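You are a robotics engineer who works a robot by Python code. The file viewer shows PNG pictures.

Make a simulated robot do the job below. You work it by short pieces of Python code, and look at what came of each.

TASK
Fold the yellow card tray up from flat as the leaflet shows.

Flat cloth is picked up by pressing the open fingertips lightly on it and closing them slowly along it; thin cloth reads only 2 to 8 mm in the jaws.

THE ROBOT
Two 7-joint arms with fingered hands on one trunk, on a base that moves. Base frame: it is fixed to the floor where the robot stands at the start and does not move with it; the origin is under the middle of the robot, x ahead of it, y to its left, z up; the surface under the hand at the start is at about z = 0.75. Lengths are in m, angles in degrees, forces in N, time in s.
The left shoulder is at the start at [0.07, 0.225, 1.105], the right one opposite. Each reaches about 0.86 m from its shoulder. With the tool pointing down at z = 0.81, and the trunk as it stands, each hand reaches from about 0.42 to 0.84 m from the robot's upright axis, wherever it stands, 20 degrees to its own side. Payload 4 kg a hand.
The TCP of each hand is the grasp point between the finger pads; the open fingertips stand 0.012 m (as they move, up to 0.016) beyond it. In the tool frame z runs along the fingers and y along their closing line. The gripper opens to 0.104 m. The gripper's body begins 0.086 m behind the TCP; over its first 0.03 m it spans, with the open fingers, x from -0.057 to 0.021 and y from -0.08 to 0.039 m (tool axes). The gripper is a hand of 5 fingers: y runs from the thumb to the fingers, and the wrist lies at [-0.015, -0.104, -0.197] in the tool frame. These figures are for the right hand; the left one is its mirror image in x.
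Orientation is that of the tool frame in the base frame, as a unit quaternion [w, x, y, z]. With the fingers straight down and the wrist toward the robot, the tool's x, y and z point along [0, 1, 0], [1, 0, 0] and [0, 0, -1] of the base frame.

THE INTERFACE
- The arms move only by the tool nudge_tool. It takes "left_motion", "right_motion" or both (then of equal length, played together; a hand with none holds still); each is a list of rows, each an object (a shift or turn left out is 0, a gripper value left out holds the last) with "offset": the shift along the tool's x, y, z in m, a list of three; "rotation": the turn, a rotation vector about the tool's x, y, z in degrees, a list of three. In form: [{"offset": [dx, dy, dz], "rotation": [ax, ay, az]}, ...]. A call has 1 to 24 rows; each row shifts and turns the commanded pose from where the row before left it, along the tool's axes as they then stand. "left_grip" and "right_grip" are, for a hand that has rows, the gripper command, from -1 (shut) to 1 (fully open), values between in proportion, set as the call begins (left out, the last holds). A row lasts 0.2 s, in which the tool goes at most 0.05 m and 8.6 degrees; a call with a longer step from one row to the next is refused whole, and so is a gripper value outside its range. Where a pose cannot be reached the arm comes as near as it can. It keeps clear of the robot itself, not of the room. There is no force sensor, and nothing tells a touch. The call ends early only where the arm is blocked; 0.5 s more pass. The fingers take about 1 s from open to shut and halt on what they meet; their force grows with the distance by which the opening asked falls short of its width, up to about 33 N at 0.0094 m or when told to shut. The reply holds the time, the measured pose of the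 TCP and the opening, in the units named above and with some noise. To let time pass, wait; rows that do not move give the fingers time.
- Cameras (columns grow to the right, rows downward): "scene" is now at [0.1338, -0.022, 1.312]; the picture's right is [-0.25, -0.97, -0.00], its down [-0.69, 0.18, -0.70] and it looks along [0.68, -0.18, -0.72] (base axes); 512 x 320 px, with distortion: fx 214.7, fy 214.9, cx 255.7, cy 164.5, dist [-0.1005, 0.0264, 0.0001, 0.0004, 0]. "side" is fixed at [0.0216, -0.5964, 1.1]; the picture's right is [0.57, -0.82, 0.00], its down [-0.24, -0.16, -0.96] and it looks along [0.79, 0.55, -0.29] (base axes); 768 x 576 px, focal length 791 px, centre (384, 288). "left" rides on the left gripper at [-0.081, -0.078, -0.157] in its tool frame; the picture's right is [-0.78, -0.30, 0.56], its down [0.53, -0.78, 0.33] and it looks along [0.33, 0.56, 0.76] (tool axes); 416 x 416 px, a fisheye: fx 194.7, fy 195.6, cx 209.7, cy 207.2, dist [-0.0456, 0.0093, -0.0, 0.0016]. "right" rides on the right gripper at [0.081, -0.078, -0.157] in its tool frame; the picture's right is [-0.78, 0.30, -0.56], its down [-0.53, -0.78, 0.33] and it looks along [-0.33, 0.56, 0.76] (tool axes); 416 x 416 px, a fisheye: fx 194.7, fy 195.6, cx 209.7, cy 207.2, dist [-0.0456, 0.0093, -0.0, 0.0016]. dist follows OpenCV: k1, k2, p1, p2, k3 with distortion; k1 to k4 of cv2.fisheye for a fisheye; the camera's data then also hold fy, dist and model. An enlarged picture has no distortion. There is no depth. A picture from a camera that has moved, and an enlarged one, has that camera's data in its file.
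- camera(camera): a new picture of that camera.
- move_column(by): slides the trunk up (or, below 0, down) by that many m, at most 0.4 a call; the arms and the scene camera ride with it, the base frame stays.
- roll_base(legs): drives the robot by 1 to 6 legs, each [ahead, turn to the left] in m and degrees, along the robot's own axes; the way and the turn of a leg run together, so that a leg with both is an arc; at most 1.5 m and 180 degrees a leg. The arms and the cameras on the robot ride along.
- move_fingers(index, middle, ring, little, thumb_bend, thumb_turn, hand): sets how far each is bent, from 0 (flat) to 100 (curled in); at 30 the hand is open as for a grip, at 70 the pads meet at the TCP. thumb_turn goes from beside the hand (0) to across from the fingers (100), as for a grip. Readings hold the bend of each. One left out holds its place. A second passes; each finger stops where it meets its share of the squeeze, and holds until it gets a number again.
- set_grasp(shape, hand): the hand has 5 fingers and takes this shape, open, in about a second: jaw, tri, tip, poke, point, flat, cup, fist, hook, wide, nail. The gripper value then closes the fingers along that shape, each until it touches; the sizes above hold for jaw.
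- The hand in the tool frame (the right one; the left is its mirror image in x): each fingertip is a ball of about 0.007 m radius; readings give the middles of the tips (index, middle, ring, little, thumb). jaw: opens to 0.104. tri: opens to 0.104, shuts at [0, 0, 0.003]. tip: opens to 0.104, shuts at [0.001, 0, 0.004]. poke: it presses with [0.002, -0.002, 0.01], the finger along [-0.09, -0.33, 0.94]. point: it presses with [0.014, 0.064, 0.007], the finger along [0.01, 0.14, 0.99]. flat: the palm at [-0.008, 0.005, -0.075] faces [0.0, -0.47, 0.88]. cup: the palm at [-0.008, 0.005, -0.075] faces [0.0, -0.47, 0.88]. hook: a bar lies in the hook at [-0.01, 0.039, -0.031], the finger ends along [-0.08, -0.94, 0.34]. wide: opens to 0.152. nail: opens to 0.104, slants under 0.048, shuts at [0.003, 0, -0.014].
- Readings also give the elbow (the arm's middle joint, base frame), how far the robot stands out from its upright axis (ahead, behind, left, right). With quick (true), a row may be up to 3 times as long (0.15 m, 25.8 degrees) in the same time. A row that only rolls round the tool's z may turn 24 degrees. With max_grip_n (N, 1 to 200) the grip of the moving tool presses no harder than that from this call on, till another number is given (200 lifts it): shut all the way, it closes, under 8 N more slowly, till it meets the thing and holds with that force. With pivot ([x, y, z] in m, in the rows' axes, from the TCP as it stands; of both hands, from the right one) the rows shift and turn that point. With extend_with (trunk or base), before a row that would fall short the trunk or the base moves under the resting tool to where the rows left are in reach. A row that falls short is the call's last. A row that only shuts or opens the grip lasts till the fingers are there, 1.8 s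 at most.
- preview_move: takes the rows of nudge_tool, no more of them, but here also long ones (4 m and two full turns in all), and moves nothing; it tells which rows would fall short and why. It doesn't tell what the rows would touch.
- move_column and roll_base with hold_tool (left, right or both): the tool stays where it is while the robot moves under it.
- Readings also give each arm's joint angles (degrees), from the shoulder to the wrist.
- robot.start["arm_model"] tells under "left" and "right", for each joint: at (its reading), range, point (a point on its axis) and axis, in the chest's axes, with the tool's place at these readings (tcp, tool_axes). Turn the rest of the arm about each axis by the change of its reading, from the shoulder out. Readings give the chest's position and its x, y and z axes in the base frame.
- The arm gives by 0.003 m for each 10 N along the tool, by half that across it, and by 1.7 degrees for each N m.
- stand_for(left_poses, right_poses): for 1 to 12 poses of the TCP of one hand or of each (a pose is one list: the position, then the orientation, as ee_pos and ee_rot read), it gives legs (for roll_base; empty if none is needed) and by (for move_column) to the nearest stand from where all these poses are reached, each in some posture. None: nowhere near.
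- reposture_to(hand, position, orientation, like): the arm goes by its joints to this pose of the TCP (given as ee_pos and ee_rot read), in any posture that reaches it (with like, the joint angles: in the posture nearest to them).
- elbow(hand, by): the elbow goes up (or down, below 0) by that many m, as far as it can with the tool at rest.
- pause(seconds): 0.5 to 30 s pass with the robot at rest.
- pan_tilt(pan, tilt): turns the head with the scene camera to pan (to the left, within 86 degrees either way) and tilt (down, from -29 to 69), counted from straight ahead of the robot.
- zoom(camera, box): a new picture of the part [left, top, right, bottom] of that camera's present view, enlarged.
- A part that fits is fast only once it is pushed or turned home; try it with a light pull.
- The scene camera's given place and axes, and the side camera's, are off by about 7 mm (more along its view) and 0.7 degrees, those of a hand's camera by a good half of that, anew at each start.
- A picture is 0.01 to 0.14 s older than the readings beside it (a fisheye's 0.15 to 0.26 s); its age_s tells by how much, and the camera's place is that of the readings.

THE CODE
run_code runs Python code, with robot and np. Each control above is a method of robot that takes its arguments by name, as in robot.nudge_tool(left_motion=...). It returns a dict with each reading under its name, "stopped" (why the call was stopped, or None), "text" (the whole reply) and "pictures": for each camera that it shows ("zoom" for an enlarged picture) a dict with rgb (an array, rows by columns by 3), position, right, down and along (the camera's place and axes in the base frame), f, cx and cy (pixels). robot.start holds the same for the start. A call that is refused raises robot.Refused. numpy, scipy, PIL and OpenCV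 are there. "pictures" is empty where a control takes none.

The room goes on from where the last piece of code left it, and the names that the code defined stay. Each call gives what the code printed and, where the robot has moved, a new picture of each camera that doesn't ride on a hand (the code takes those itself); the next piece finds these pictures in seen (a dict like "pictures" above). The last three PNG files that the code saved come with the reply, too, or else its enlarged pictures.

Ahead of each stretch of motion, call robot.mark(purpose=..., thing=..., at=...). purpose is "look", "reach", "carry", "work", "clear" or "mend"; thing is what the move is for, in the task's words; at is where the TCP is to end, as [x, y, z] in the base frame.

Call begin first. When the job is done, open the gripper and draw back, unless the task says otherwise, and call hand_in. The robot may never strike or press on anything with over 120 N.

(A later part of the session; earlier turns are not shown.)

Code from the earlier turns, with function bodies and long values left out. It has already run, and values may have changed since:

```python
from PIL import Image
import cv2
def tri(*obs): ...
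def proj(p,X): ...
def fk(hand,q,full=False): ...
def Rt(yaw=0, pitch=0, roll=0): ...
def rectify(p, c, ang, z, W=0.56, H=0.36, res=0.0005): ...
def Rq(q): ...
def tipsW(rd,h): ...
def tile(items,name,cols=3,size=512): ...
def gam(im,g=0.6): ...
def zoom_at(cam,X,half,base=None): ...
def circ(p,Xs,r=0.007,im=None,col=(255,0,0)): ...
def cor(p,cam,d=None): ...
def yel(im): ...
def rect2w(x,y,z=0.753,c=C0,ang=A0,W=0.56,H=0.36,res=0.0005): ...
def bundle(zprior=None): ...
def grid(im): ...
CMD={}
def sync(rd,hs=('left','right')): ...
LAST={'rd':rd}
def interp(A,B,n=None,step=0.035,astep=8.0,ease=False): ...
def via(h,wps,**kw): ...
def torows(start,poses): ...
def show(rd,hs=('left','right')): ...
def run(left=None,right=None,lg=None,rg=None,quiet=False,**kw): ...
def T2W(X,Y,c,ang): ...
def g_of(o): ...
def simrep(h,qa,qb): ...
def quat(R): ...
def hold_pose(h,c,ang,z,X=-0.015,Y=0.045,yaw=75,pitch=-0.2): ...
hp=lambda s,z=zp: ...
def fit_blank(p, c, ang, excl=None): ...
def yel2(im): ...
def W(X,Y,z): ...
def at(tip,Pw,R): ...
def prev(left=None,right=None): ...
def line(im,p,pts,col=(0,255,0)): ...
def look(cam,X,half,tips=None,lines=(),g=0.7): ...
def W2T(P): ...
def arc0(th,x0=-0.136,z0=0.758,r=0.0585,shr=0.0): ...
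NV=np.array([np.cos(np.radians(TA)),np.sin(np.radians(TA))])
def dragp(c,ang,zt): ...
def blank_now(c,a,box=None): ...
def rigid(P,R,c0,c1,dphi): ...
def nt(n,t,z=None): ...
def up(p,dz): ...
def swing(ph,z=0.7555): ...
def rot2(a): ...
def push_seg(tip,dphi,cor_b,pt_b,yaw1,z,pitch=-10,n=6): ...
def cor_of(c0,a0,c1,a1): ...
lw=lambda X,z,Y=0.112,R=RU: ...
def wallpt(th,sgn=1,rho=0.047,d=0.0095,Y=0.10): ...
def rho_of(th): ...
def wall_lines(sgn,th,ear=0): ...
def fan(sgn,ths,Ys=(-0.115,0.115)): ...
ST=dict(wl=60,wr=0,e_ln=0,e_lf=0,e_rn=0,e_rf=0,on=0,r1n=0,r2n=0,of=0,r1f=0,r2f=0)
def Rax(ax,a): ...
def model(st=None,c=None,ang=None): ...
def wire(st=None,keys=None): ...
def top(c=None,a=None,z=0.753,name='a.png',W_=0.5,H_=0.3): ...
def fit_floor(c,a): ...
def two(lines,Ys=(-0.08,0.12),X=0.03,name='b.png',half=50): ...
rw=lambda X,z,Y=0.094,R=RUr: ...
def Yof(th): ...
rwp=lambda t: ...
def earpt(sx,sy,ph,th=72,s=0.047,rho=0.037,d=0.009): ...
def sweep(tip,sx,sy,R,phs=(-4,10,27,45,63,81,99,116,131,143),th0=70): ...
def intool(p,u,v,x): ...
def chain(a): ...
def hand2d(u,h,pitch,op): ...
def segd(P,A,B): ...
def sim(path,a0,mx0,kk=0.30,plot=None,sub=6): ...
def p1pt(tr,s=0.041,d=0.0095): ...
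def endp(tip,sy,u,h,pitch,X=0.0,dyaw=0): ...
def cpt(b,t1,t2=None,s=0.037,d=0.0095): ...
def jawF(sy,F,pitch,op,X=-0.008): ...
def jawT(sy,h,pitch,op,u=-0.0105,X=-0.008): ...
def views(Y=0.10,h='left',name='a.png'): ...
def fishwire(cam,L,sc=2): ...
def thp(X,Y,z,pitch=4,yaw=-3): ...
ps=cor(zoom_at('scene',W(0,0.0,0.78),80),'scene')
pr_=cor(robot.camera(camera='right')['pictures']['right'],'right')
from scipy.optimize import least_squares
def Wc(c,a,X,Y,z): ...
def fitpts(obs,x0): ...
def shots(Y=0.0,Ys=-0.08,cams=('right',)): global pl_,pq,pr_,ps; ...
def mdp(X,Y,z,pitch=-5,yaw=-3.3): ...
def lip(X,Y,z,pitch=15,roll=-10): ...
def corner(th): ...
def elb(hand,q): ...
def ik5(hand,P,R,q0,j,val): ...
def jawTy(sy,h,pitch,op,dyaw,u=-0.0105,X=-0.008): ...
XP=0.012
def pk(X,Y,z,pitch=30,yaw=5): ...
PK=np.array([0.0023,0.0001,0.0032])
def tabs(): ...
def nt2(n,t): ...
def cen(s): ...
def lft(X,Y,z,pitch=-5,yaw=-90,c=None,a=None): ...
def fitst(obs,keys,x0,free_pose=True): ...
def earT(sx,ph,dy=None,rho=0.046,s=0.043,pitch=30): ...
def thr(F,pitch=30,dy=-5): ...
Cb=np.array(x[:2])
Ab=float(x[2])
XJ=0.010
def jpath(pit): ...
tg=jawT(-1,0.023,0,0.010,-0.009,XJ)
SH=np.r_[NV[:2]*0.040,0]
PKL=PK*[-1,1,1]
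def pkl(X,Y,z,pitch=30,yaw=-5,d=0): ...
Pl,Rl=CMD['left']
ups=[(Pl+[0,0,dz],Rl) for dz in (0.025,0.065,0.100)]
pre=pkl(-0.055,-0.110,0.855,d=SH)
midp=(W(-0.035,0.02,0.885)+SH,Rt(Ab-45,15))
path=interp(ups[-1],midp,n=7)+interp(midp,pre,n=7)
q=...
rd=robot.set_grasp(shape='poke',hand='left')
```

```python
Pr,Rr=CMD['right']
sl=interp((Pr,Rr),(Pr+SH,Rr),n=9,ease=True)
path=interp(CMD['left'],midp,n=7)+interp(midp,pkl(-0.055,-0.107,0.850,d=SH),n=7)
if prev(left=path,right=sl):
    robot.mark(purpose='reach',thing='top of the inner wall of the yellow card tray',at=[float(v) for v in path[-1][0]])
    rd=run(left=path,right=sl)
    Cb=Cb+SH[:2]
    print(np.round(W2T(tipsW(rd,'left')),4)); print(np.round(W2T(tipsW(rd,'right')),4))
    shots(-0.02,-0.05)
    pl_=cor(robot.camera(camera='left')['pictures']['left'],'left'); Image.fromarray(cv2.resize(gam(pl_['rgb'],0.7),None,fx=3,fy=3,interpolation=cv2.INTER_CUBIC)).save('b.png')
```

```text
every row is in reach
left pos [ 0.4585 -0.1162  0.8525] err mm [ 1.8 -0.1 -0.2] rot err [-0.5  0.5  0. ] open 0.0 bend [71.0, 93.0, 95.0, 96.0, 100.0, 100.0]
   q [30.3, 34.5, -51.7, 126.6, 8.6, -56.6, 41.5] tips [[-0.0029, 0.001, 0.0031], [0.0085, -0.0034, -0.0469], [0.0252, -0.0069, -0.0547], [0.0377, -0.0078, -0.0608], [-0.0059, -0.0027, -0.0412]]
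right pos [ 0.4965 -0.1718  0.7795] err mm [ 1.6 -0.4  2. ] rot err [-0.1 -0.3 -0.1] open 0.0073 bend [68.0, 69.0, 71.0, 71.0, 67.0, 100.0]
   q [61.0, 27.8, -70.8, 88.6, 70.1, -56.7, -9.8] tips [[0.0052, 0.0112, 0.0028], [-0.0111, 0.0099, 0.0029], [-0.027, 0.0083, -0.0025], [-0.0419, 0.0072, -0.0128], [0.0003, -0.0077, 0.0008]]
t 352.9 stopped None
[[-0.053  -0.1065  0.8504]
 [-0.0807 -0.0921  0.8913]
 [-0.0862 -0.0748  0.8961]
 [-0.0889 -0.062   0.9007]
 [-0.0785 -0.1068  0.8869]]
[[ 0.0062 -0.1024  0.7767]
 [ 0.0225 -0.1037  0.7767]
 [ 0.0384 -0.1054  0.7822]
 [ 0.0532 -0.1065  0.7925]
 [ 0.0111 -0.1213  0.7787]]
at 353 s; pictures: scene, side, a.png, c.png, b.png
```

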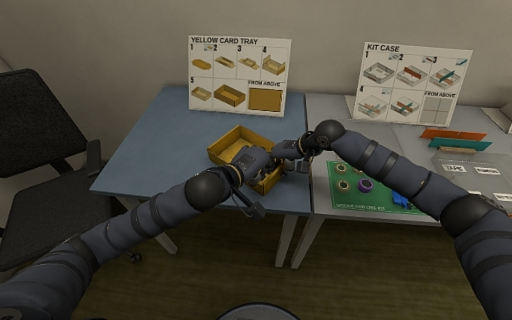

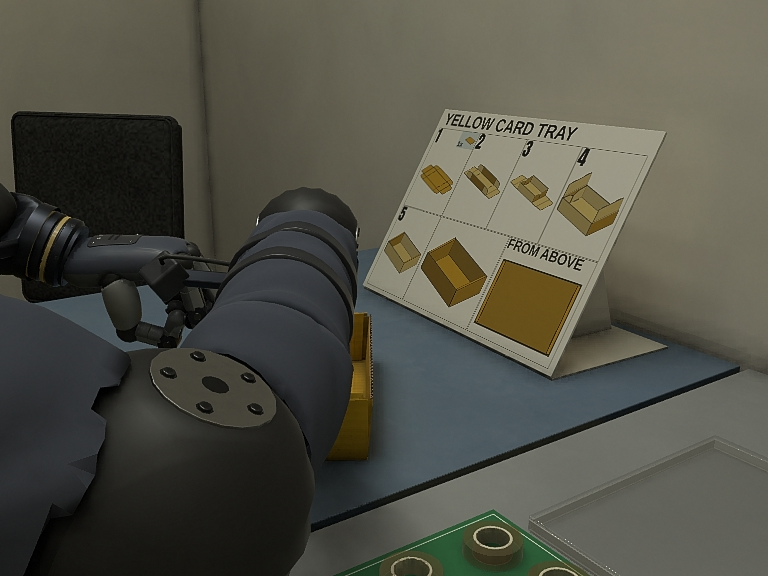

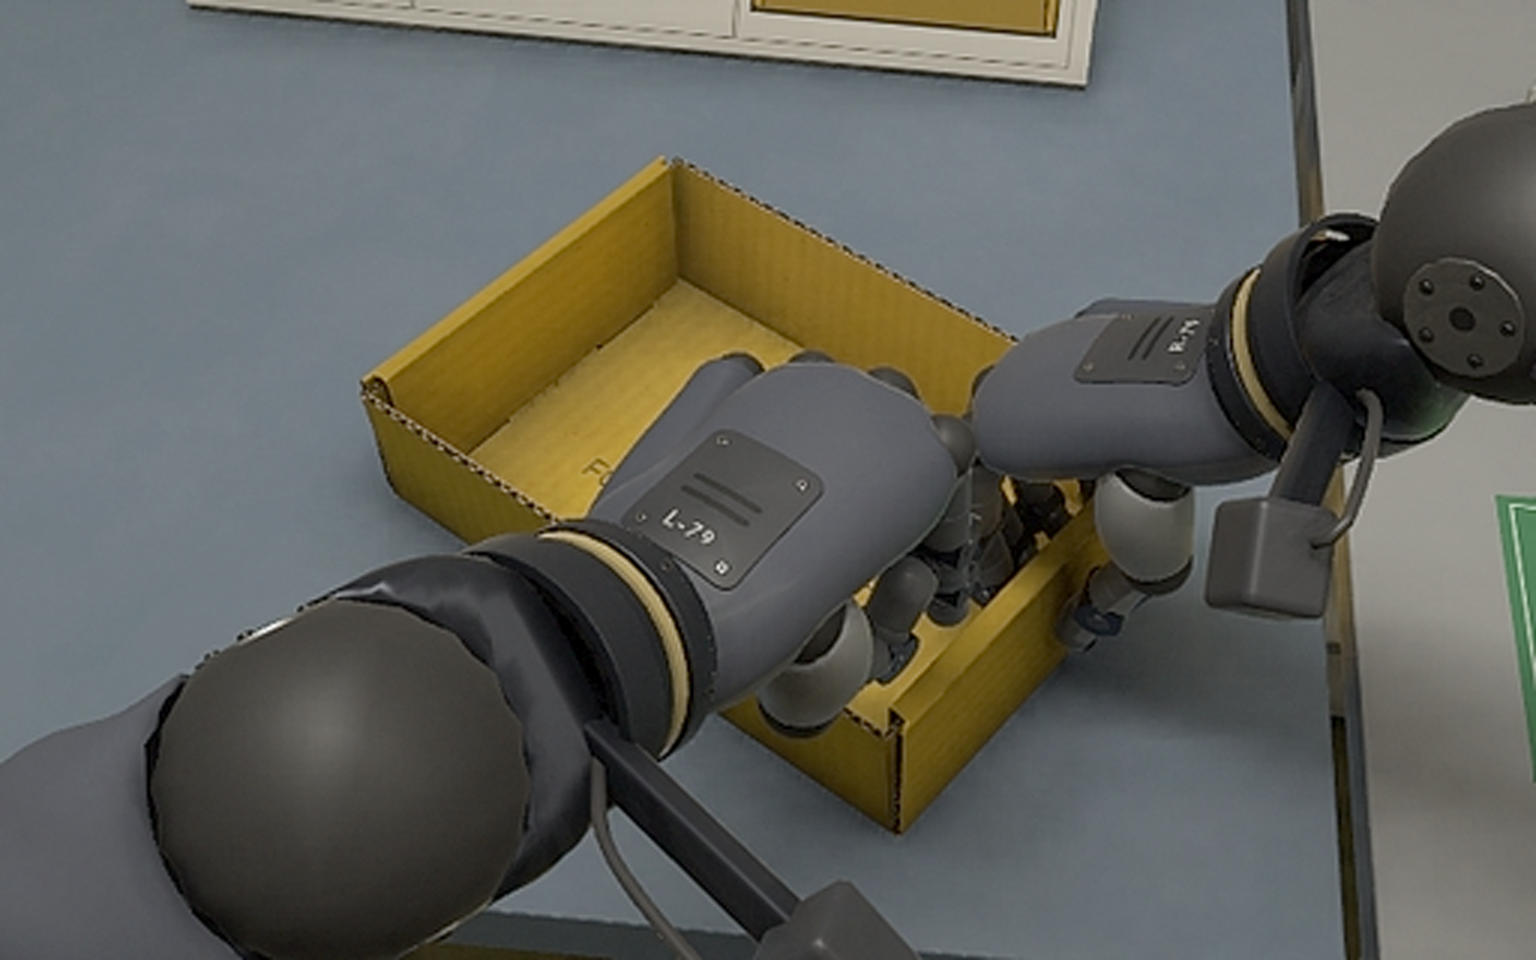

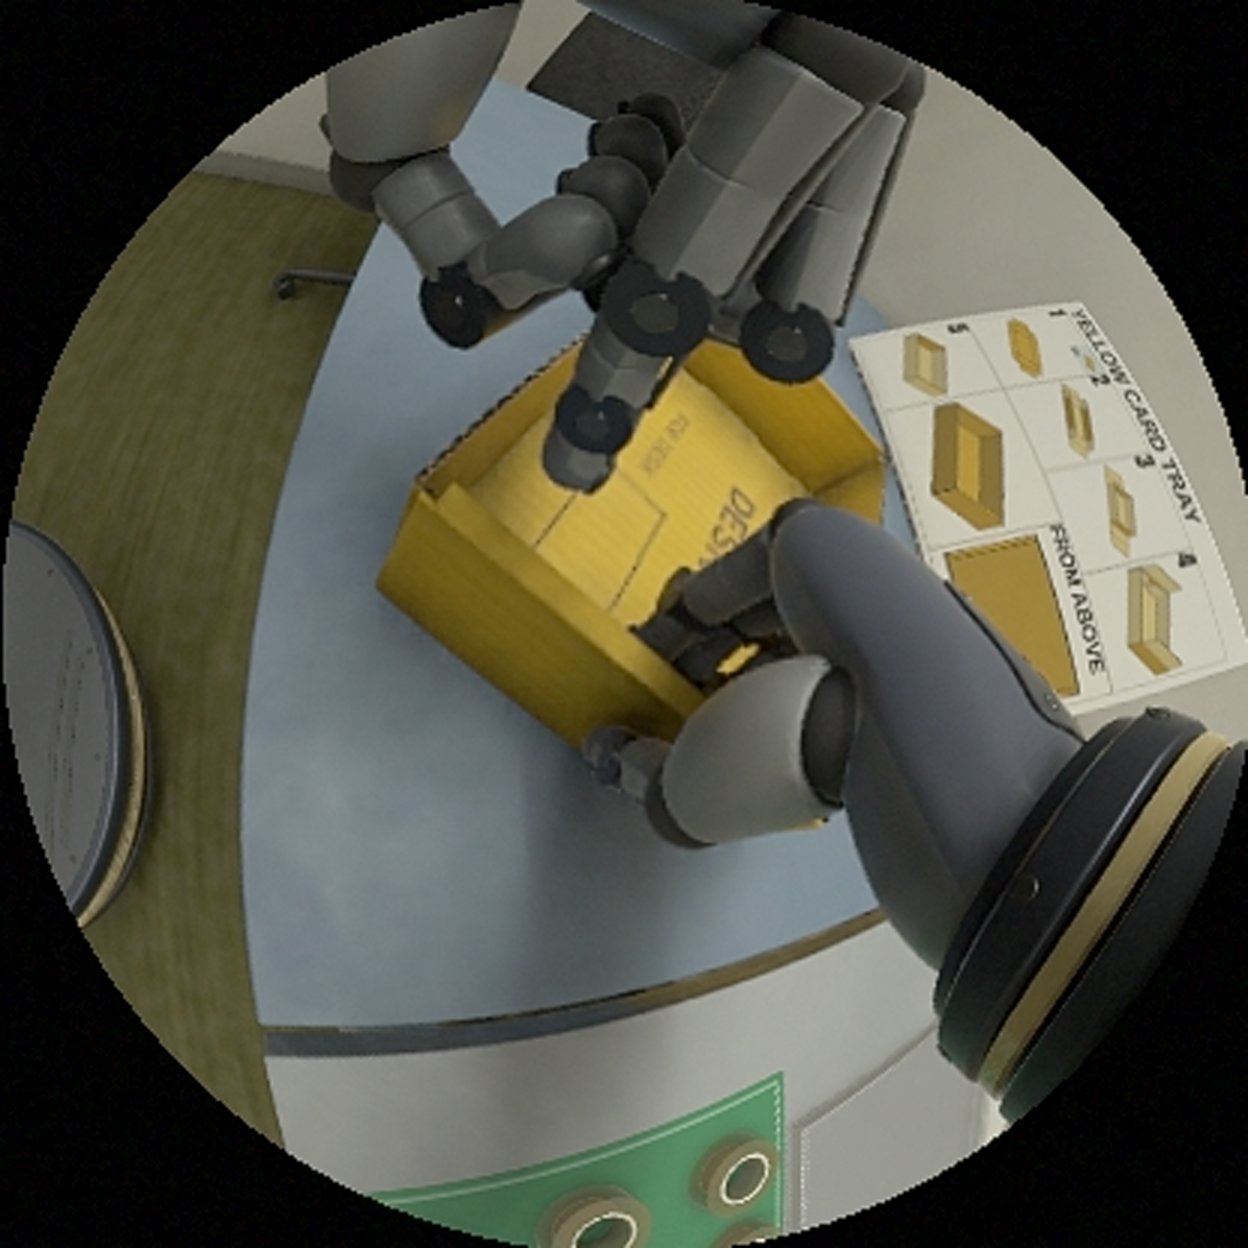

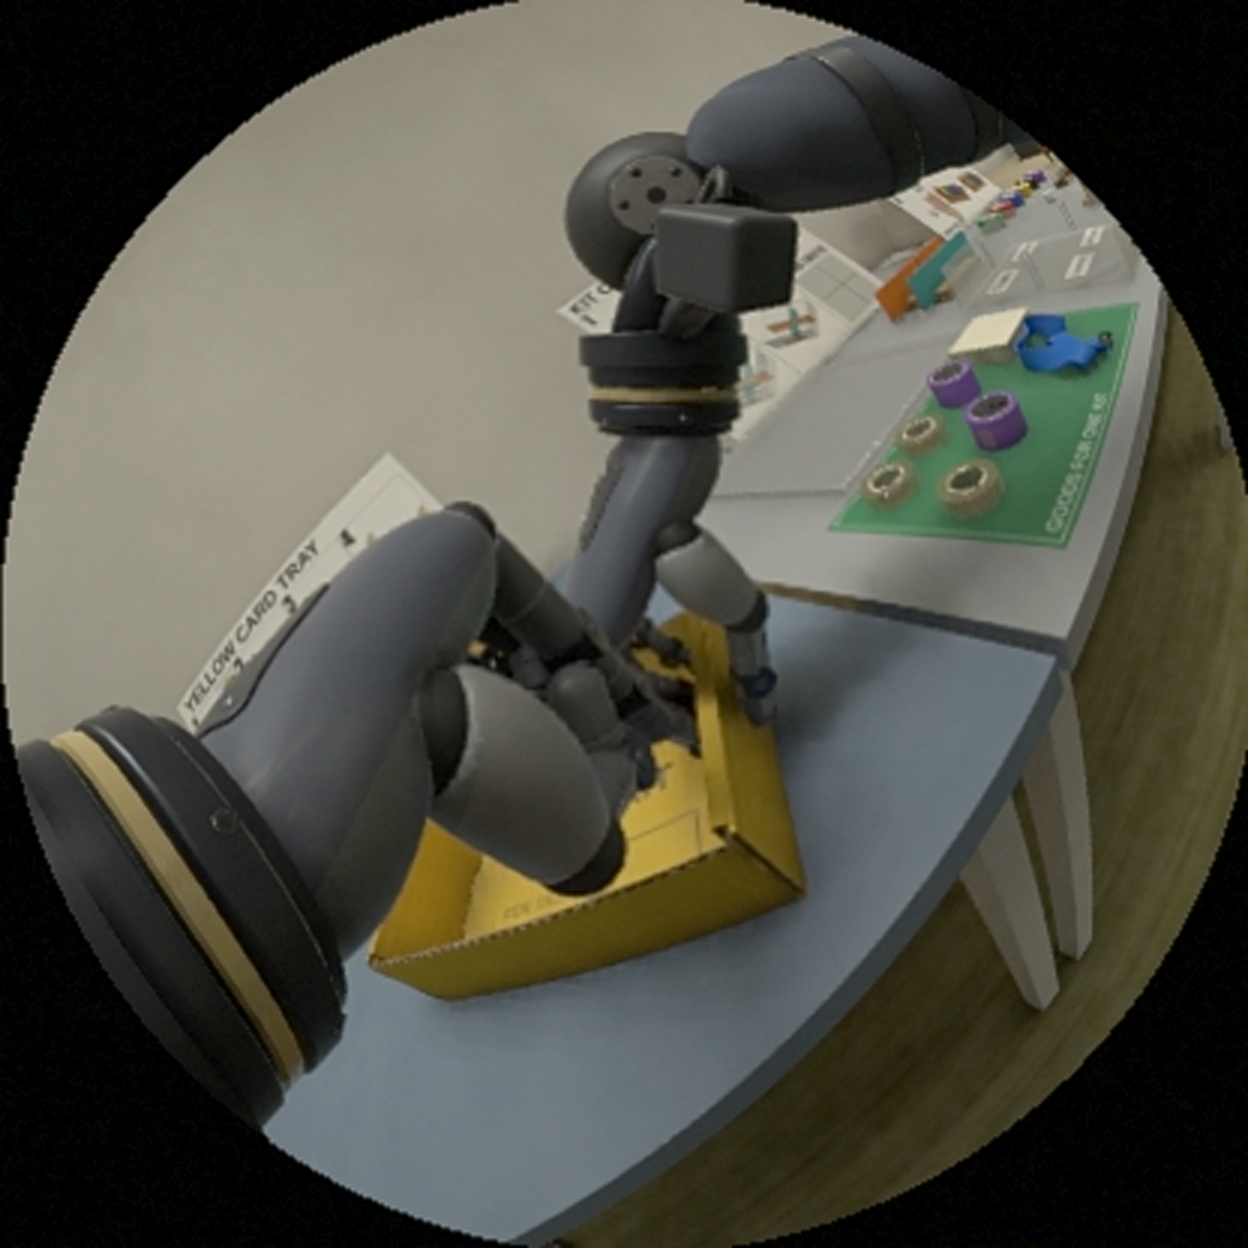

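```python
obs=[(ps,3,(365,397),('wr',1)),(ps,3,(893,737),('wr',2)),(ps,3,(677,162),('wl',1)),
(pr_,3,(418,476),('wr',2)),(pl_,3,(724,843),('wr',2)),(pl_,3,(372,963),('wr',1))]
sd=cor(seen['side'],'side'); obs+=[(sd,1,(369,315),('wl',1)),(sd,1,(373,398),('wl',2))]
x=fitst(obs,['wl','wr'],[85,85])
Cb0,Ab0=Cb.copy(),Ab
Cb=np.array(x[:2]);Ab=float(x[2]); ST.update(wl=x[3],wr=x[4],of=90,r1f=90,r2f=90,e_lf=90,e_rf=90)
print(np.round(W2T(tipsW(rd,'left')),4)); print(np.round(W2T(tipsW(rd,'right')),4))
Lr=[np.array([W(-0.0735,-0.1175,0.8135),W(0.0735,-0.1175,0.8135)]),np.array([W(-0.0735,-0.1095,0.8135),W(0.0735,-0.1095,0.8135)]),np.array([W(-0.038,-0.112,0.8135),W(-0.038,-0.112,0.85)])]
a=look('scene',W(-0.04,-0.11,0.815),25,lines=Lr,tips=tipsW(rd,'left')); b=look('right',W(-0.045,-0.11,0.825),70,lines=Lr,tips=tipsW(rd,'left')); c=look('left',W(-0.04,-0.11,0.82),35,lines=Lr,tips=tipsW(rd,'left'))
Image.fromarray(cv2.resize(a,None,fx=2,fy=2)).save('a.png');Image.fromarray(cv2.resize(b,None,fx=2,fy=2)).save('b.png');Image.fromarray(cv2.resize(c,None,fx=2,fy=2)).save('c.png')
```

```text
shift [0.011  0.0043] -6.63 {'wl': np.float64(79.1), 'wr': np.float64(88.9)} res [-1.4  1.4 -1.5  0.6  0.   0.4  0.3  1.2  0.1 -0.4  0.3 -2.2  0.   0.
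  0.1 -0.3]
[[-0.0508 -0.1175  0.8504]
 [-0.08   -0.1064  0.8913]
 [-0.0874 -0.0899  0.8961]
 [-0.0916 -0.0774  0.9007]
 [-0.0761 -0.1208  0.8869]]
[[ 0.0076 -0.1066  0.7767]
 [ 0.024  -0.106   0.7767]
 [ 0.0399 -0.1058  0.7822]
 [ 0.0548 -0.1052  0.7925]
 [ 0.0146 -0.1248  0.7787]]
at 353 s; pictures: a.png, b.png, c.png
```

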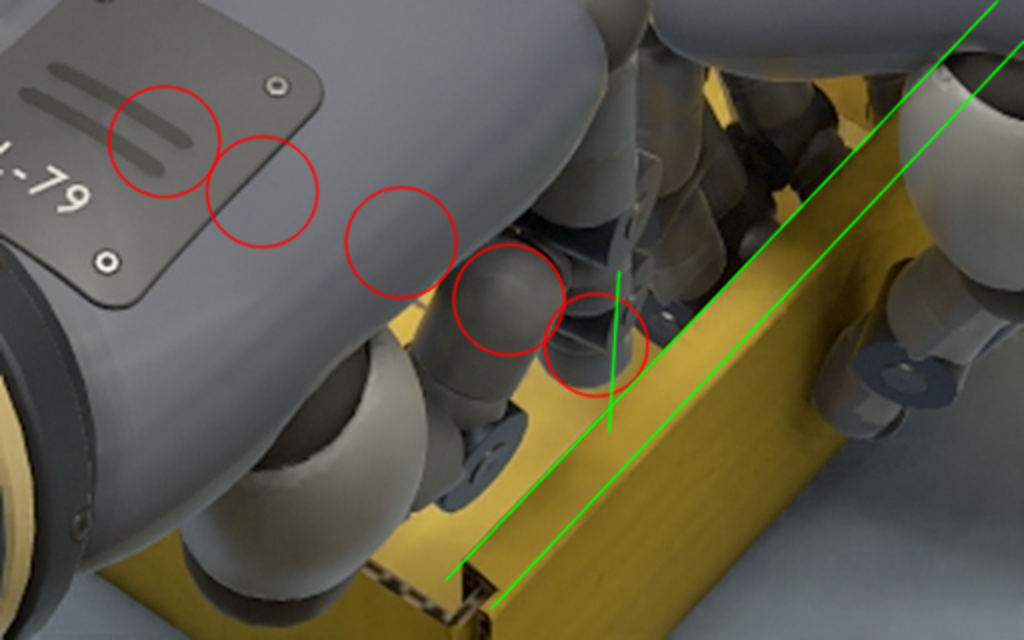

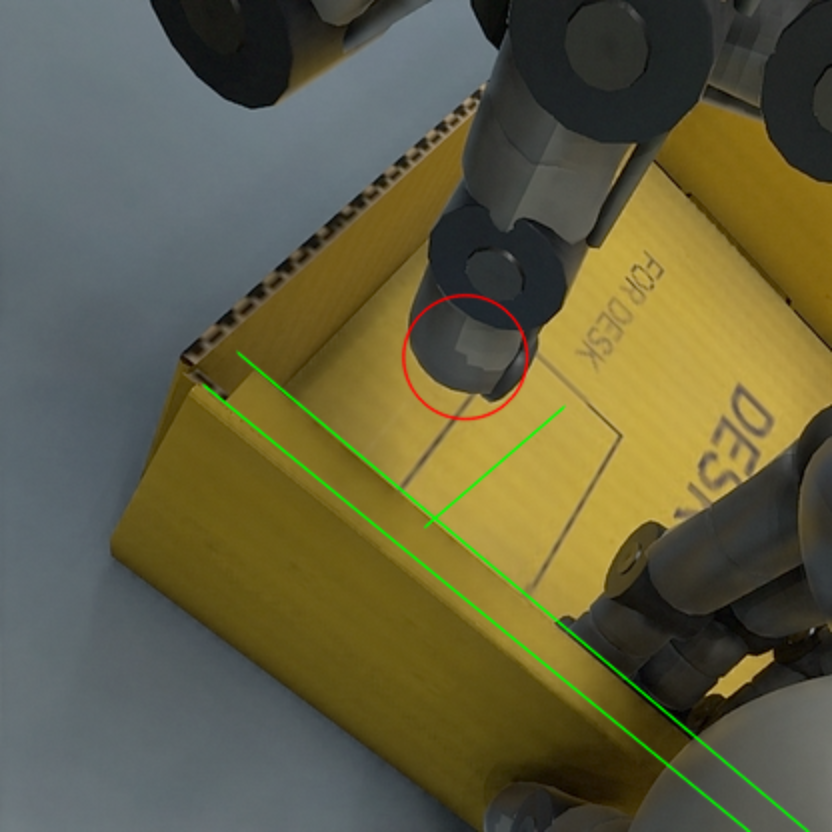

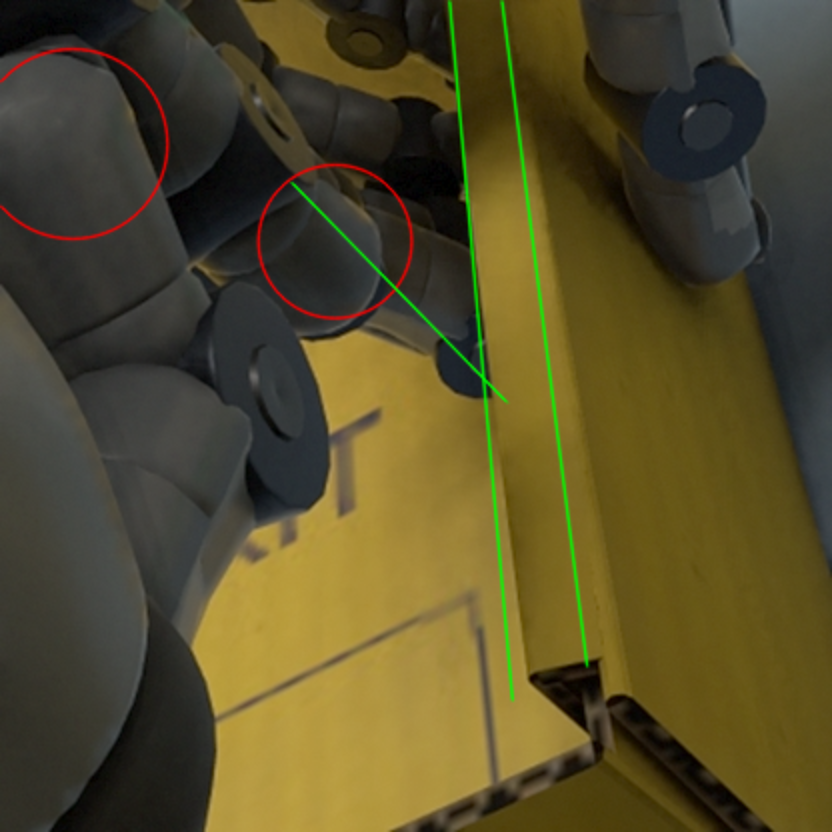

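```python
PKL=np.array(rd['left_fingertips'][0]); print(PKL)
YW=(Ab0-5)-Ab
ap=[pkl(-0.043,-0.1145,0.838,yaw=YW),pkl(-0.039,-0.113,0.827,yaw=YW)]
robot.mark(purpose='reach',thing='top of the inner wall of the yellow card tray',at=[float(v) for v in ap[-1][0]])
rd=run(left=ap); show(rd,['right'])
print(np.round(W2T(tipsW(rd,'left'))[0],4))
def pv():
    a=look('scene',W(-0.04,-0.11,0.815),25); b=look('right',W(-0.04,-0.112,0.82),45); c=look('left',W(-0.04,-0.112,0.815),28)
    tile([cv2.resize(a,(832,520))[:,156:676],cv2.resize(b,(520,520)),cv2.resize(c,(520,520))],'a.png',3)
pv()
```

```text
[-0.0029  0.001   0.0031]
left pos [ 0.4701 -0.1217  0.8294] err mm [1.  1.3 0.2] rot err [-0.2  0.5 -0.1] open 0.0 bend [71.0, 93.0, 95.0, 96.0, 100.0, 100.0]
   q [29.3, 33.6, -52.3, 121.7, 7.2, -51.9, 40.8] tips [[-0.0029, 0.001, 0.0031], [0.0085, -0.0034, -0.0469], [0.0252, -0.0069, -0.0547], [0.0377, -0.0078, -0.0608], [-0.0059, -0.0027, -0.0412]]
t 353.7 stopped None
right pos [ 0.4965 -0.1719  0.7795] err mm [ 1.6 -0.5  2. ] rot err [-0.1 -0.5 -0.1] open 0.0073 bend [68.0, 69.0, 71.0, 71.0, 67.0, 100.0]
   q [61.0, 27.8, -70.8, 88.6, 70.0, -56.7, -9.8] tips [[0.0052, 0.0112, 0.0028], [-0.0111, 0.0099, 0.0029], [-0.027, 0.0083, -0.0025], [-0.0419, 0.0072, -0.0128], [0.0003, -0.0077, 0.0008]]
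t 353.7 stopped None
[-0.0395 -0.1114  0.8272]
at 354 s; pictures: scene, side, a.png
```

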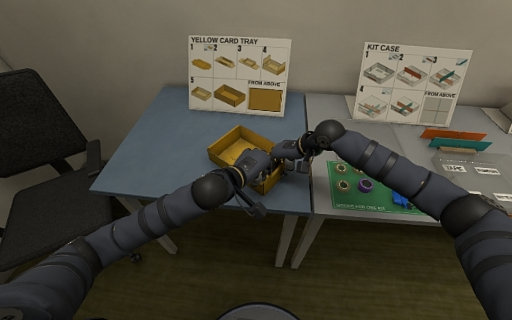

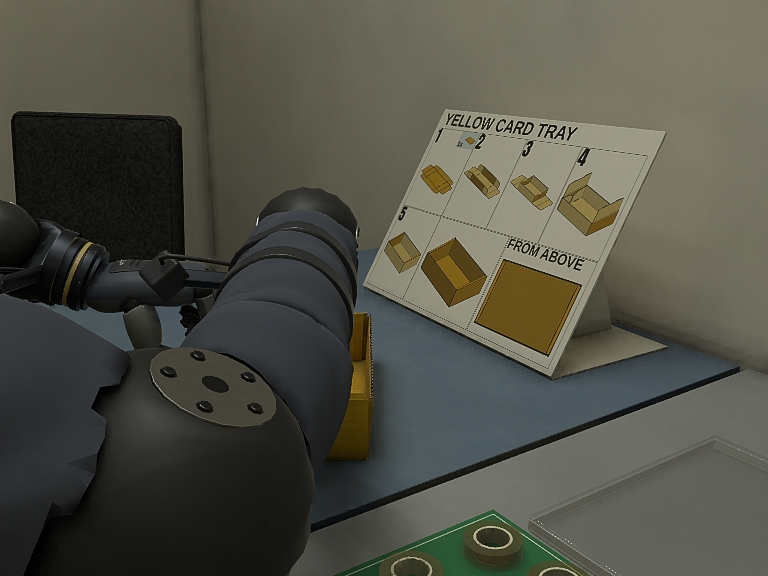

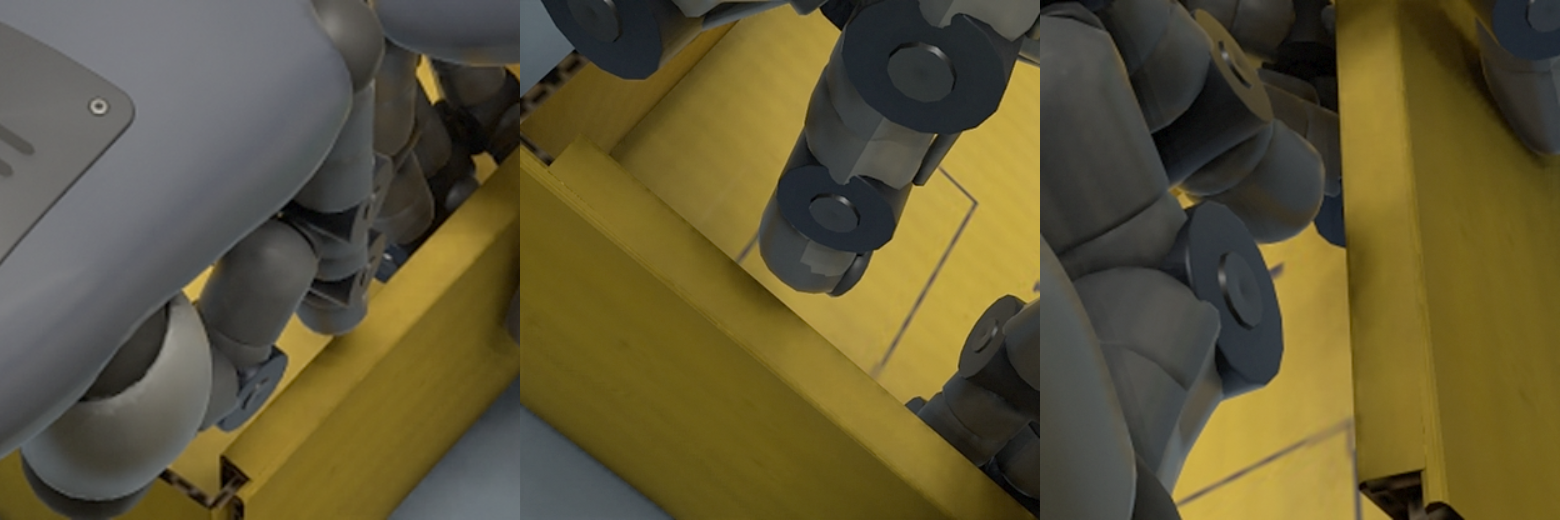

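```python
def tri3(L):
    def res(P): return np.concatenate([(proj(p,P)[0]-np.array(uv))*np.linalg.norm(P-p['position'])/p['f']*1000 for p,uv in L])
    r=least_squares(res,W(-0.04,-0.11,0.82),x_scale=0.01); return r.x,r.fun.round(1)
S,Rr_,Lf=LAST['scene'],LAST['right'],LAST['left']
e,r1=tri3([(Rr_,(48,108.8)),(Lf,(256,384.8)),(S,(230.8,283.7))])
f_,r2=tri3([(Rr_,(229.6,196.8)),(Lf,(185.6,152)),(S,(301.5,187.7))])
o,r3=tri3([(Rr_,((553-520)*.8,167*.8)),(Lf,((1421-1040)*.8,470*.8)),(S,((246+156)*.615,478*.615))])
print('inner edge',W2T(e).round(4),r1); print('outer edge',W2T(o).round(4),r3); print('tip',W2T(f_).round(4),r2)
```

```text
inner edge [[-0.0701 -0.1101  0.8122]] [-0.2  0.4 -0.9  0.   0.3  0.5]
outer edge [[-0.0698 -0.1156  0.8104]] [-0.1  0.6 -1.5 -0.3  0.1  1.3]
tip [[-0.0393 -0.1107  0.8262]] [-0.   0.4 -0.2 -0.4 -0.5  0.3]
at 354 s; pictures: none, as the robot has not moved
```

```python
pp=[pkl(-0.039,-0.1145,z,yaw=YW) for z in (0.821,0.816,0.812,0.809)]
robot.mark(purpose='work',thing='top of the inner wall, tabs into their slots',at=[float(v) for v in pp[-1][0]])
rd=run(left=pp); show(rd,['right'])
print(np.round(W2T(tipsW(rd,'left'))[0],4))
pv()
```

```text
left pos [ 0.4677 -0.1233  0.8194] err mm [-0.2  0.6  8.2] rot err [-0.9  0.  -0.4] open 0.0 bend [71.0, 93.0, 95.0, 96.0, 100.0, 100.0]
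   q [27.6, 33.2, -52.4, 120.7, 5.1, -49.6, 41.1] tips [[-0.0017, 0.0012, 0.0033], [0.0085, -0.0034, -0.0469], [0.0252, -0.0069, -0.0547], [0.0377, -0.0078, -0.0608], [-0.0059, -0.0027, -0.0412]]
t 354.7 stopped None
right pos [ 0.4963 -0.1719  0.7795] err mm [ 1.4 -0.5  2. ] rot err [-0.1 -0.6 -0.2] open 0.0073 bend [68.0, 69.0, 71.0, 71.0, 67.0, 100.0]
   q [60.9, 27.8, -70.9, 88.4, 70.0, -56.6, -9.8] tips [[0.0052, 0.0112, 0.0028], [-0.0111, 0.0099, 0.0029], [-0.0265, 0.0088, -0.0029], [-0.0419, 0.0072, -0.0128], [0.0003, -0.0077, 0.0008]]
t 354.7 stopped None
[-0.0393 -0.1131  0.8172]
at 355 s; pictures: scene, side, a.png
```

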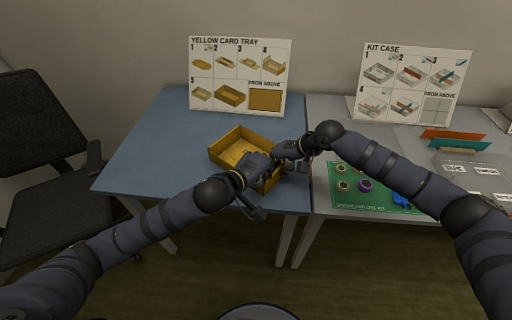

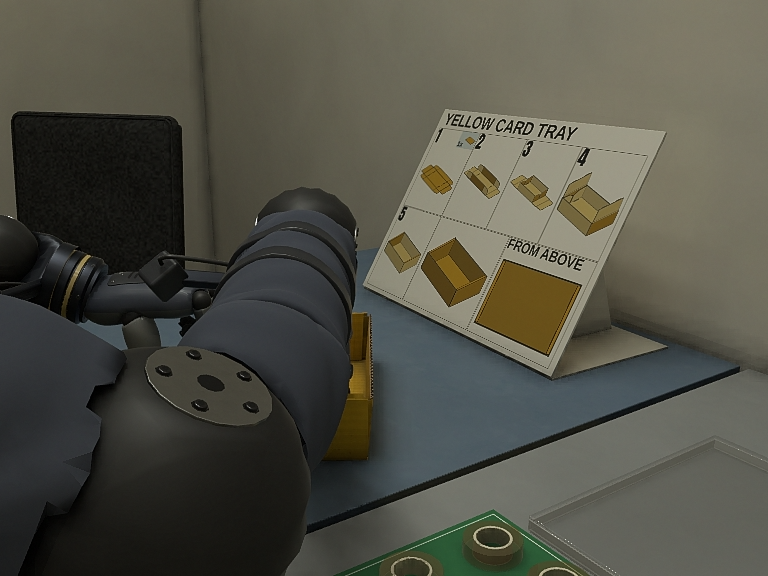

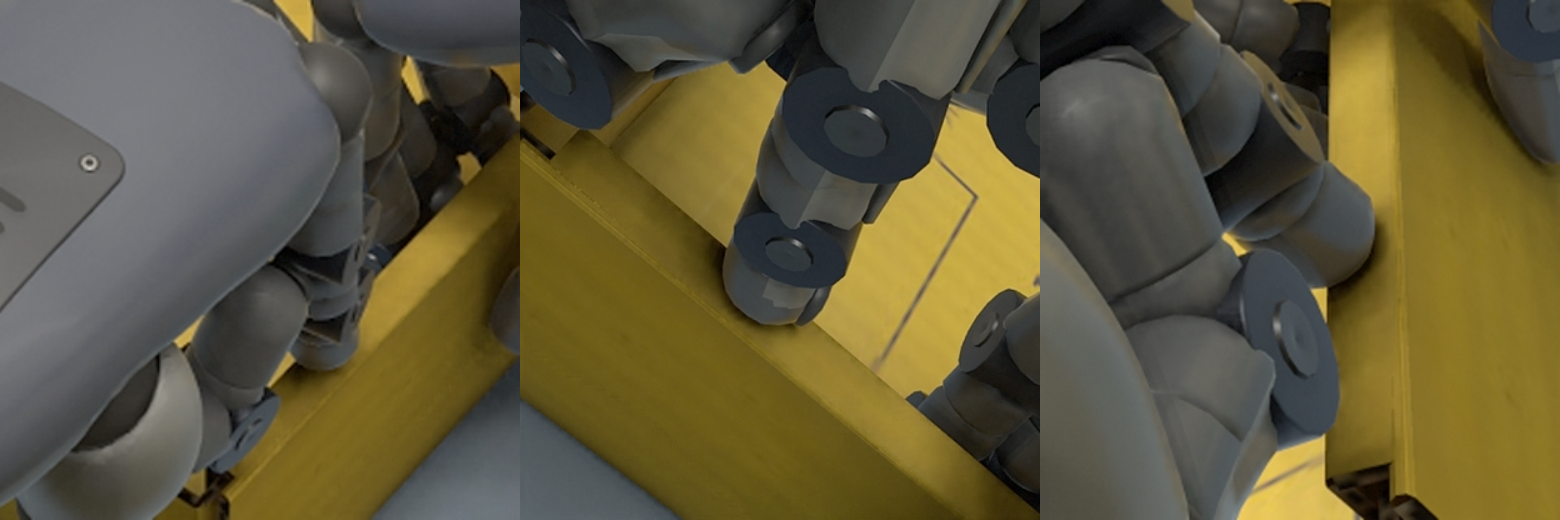

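```python
tg=pkl(-0.039,-0.1145,0.8065,yaw=YW)
robot.mark(purpose='work',thing='top of the inner wall, tabs into their slots',at=[float(v) for v in tg[0]])
rd=run(left=[tg]*3,right=[CMD['right']]*3,rg=g_of(0.019))
print(np.round(W2T(tipsW(rd,'left'))[0],4)); print(np.round(W2T(tipsW(rd,'right')),4))
pv()
```

```text
left pos [ 0.4695 -0.1228  0.8176] err mm [1.6 1.1 8.9] rot err [-1.1 -0.  -0.3] open 0.0 bend [71.0, 93.0, 95.0, 96.0, 100.0, 100.0]
   q [27.3, 33.2, -52.3, 120.5, 4.8, -49.3, 41.1] tips [[-0.0017, 0.0012, 0.0033], [0.0085, -0.0034, -0.0469], [0.0252, -0.0069, -0.0547], [0.0377, -0.0078, -0.0608], [-0.0059, -0.0027, -0.0412]]
right pos [ 0.4955 -0.1721  0.7785] err mm [ 0.6 -0.7  1. ] rot err [-0.1 -0.5 -0.1] open 0.0186 bend [63.0, 65.0, 68.0, 66.0, 63.0, 100.0]
   q [60.8, 27.8, -70.9, 88.4, 70.0, -56.6, -10.0] tips [[0.0052, 0.0157, 0.0044], [-0.0109, 0.0148, 0.0031], [-0.0271, 0.0119, -0.0019], [-0.0426, 0.0156, -0.0132], [0.0004, -0.0139, 0.0022]]
t 355.9 stopped None
[-0.0387 -0.1114  0.8154]
[[ 0.0068 -0.103   0.7741]
 [ 0.0229 -0.1021  0.7755]
 [ 0.0392 -0.1032  0.7806]
 [ 0.0542 -0.0978  0.7921]
 [ 0.0149 -0.1319  0.7762]]
at 356 s; pictures: scene, side, a.png
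```

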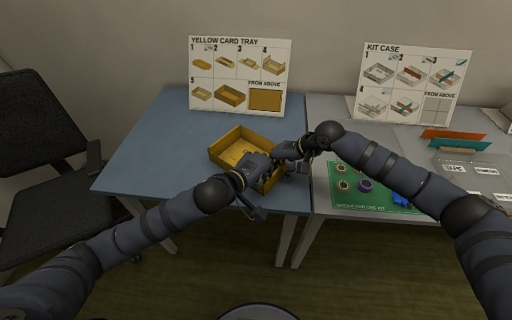

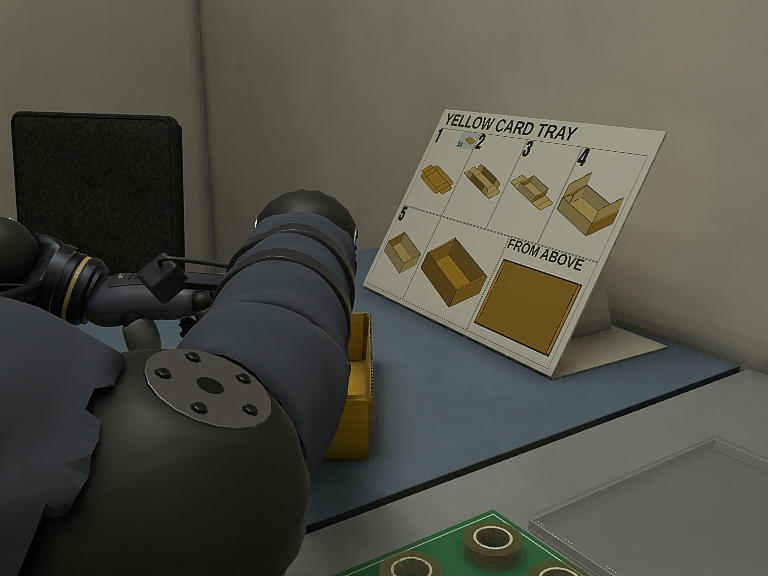

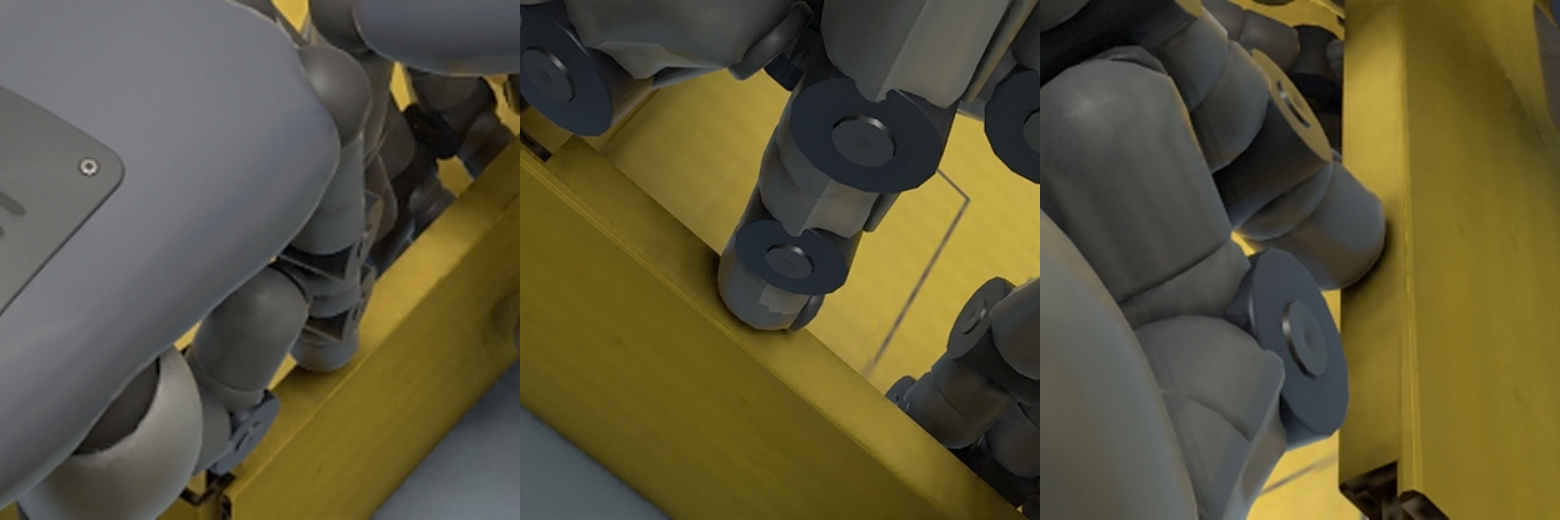

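```python
tg=pkl(-0.039,-0.1145,0.8025,yaw=YW)
robot.mark(purpose='work',thing='top of the inner wall, tabs into their slots',at=[float(v) for v in tg[0]])
rd=run(left=[pkl(-0.039,-0.1145,0.8045,yaw=YW),tg])
print(np.round(W2T(tipsW(rd,'left'))[0],4))
pv()
```

```text
left pos [ 0.4689 -0.1252  0.8176] err mm [ 1.  -1.3 12.9] rot err [-1.3 -0.1 -0.4] open 0.0 bend [70.0, 93.0, 95.0, 96.0, 100.0, 100.0]
   q [27.6, 33.4, -52.9, 120.2, 4.2, -48.6, 41.9] tips [[-0.0023, 0.002, 0.0042], [0.0085, -0.0034, -0.0469], [0.0252, -0.0069, -0.0547], [0.0377, -0.0078, -0.0608], [-0.0059, -0.0027, -0.0412]]
t 356.6 stopped None
[-0.0359 -0.1138  0.8151]
at 357 s; pictures: scene, side, a.png
```

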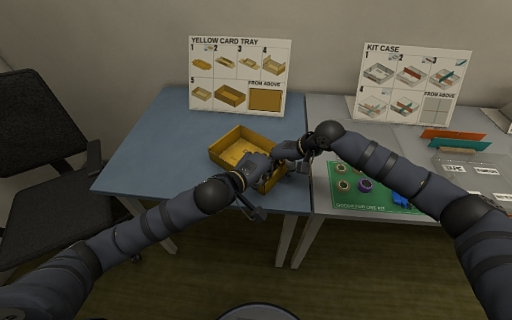

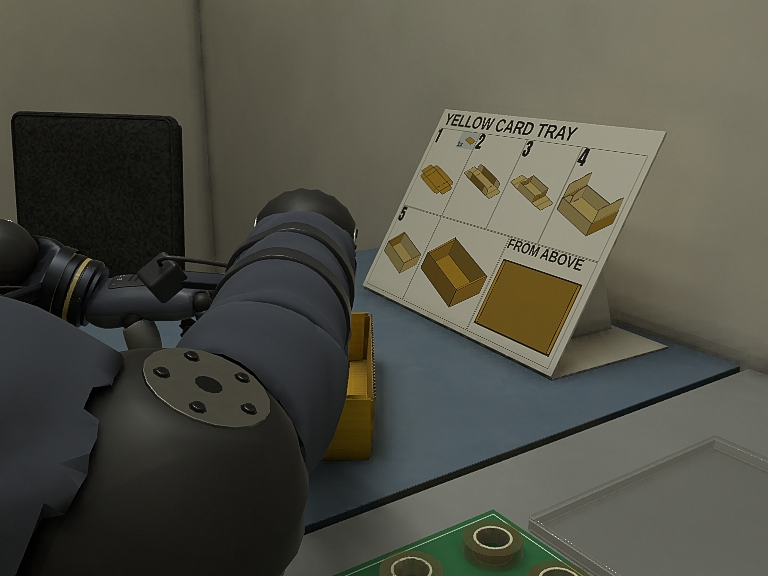

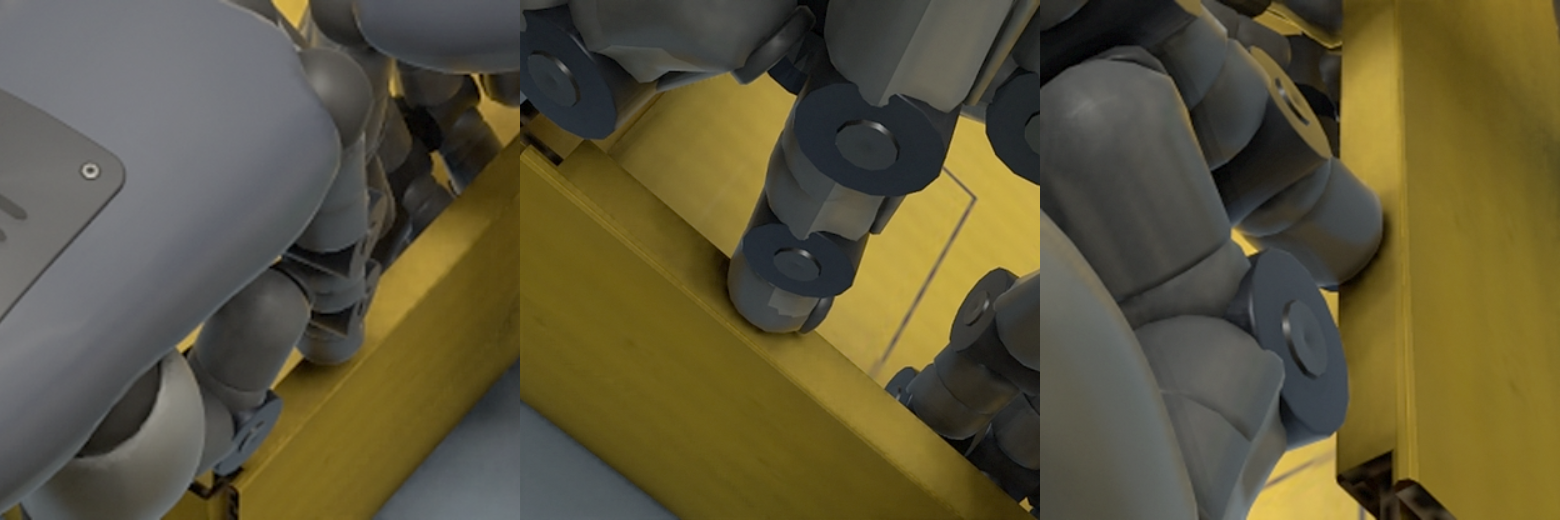

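```python
lo=[pkl(-0.039,-0.1145,z,yaw=YW) for z in (0.811,0.822,0.840)]
v1=pkl(-0.052,-0.085,0.868,yaw=YW-4,pitch=28)
v2=pkl(-0.045,0.085,0.880,yaw=-35,pitch=15)
pathL=lo+[v1]+interp(v1,v2,n=6)
if prev(left=pathL):
    robot.mark(purpose='clear',thing='inner wall of the yellow card tray',at=[float(v) for v in v2[0]])
    rd=run(left=pathL); show(rd,['right'])
    print(np.round(W2T(tipsW(rd,'right')),4))
    shots(-0.0,-0.05,cams=('left',))
    Image.fromarray(cv2.resize(look('left',W(-0.005,-0.11,0.765),36),None,fx=2,fy=2)).save('b.png')
```

```text
every row is in reach
left pos [ 0.6288 -0.0046  0.8814] err mm [ 2.  -2.2 -1.3] rot err [-0.3  0.1  0.3] open 0.0 bend [71.0, 93.0, 95.0, 96.0, 100.0, 100.0]
   q [62.4, 44.9, -55.2, 77.3, 105.6, -61.7, -49.6] tips [[-0.0033, -0.0004, 0.0023], [0.0085, -0.0034, -0.0469], [0.0252, -0.0069, -0.0547], [0.0377, -0.0078, -0.0608], [-0.0054, -0.0043, -0.0413]]
t 359.2 stopped None
right pos [ 0.4956 -0.1721  0.7784] err mm [ 0.7 -0.7  0.9] rot err [-0.1 -0.3 -0. ] open 0.019 bend [63.0, 63.0, 62.0, 63.0, 62.0, 100.0]
   q [60.9, 27.8, -70.9, 88.4, 70.1, -56.6, -10.0] tips [[0.0057, 0.0153, 0.0042], [-0.0111, 0.017, 0.0044], [-0.0272, 0.0168, -0.0001], [-0.0413, 0.0195, -0.013], [0.0003, -0.0163, 0.0031]]
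t 359.2 stopped None
[[ 0.0063 -0.1034  0.7742]
 [ 0.0228 -0.0998  0.7741]
 [ 0.0388 -0.0982  0.7787]
 [ 0.0525 -0.0939  0.7917]
 [ 0.0153 -0.1342  0.7753]]
at 359 s; pictures: scene, side, a.png, c.png, b.png
```

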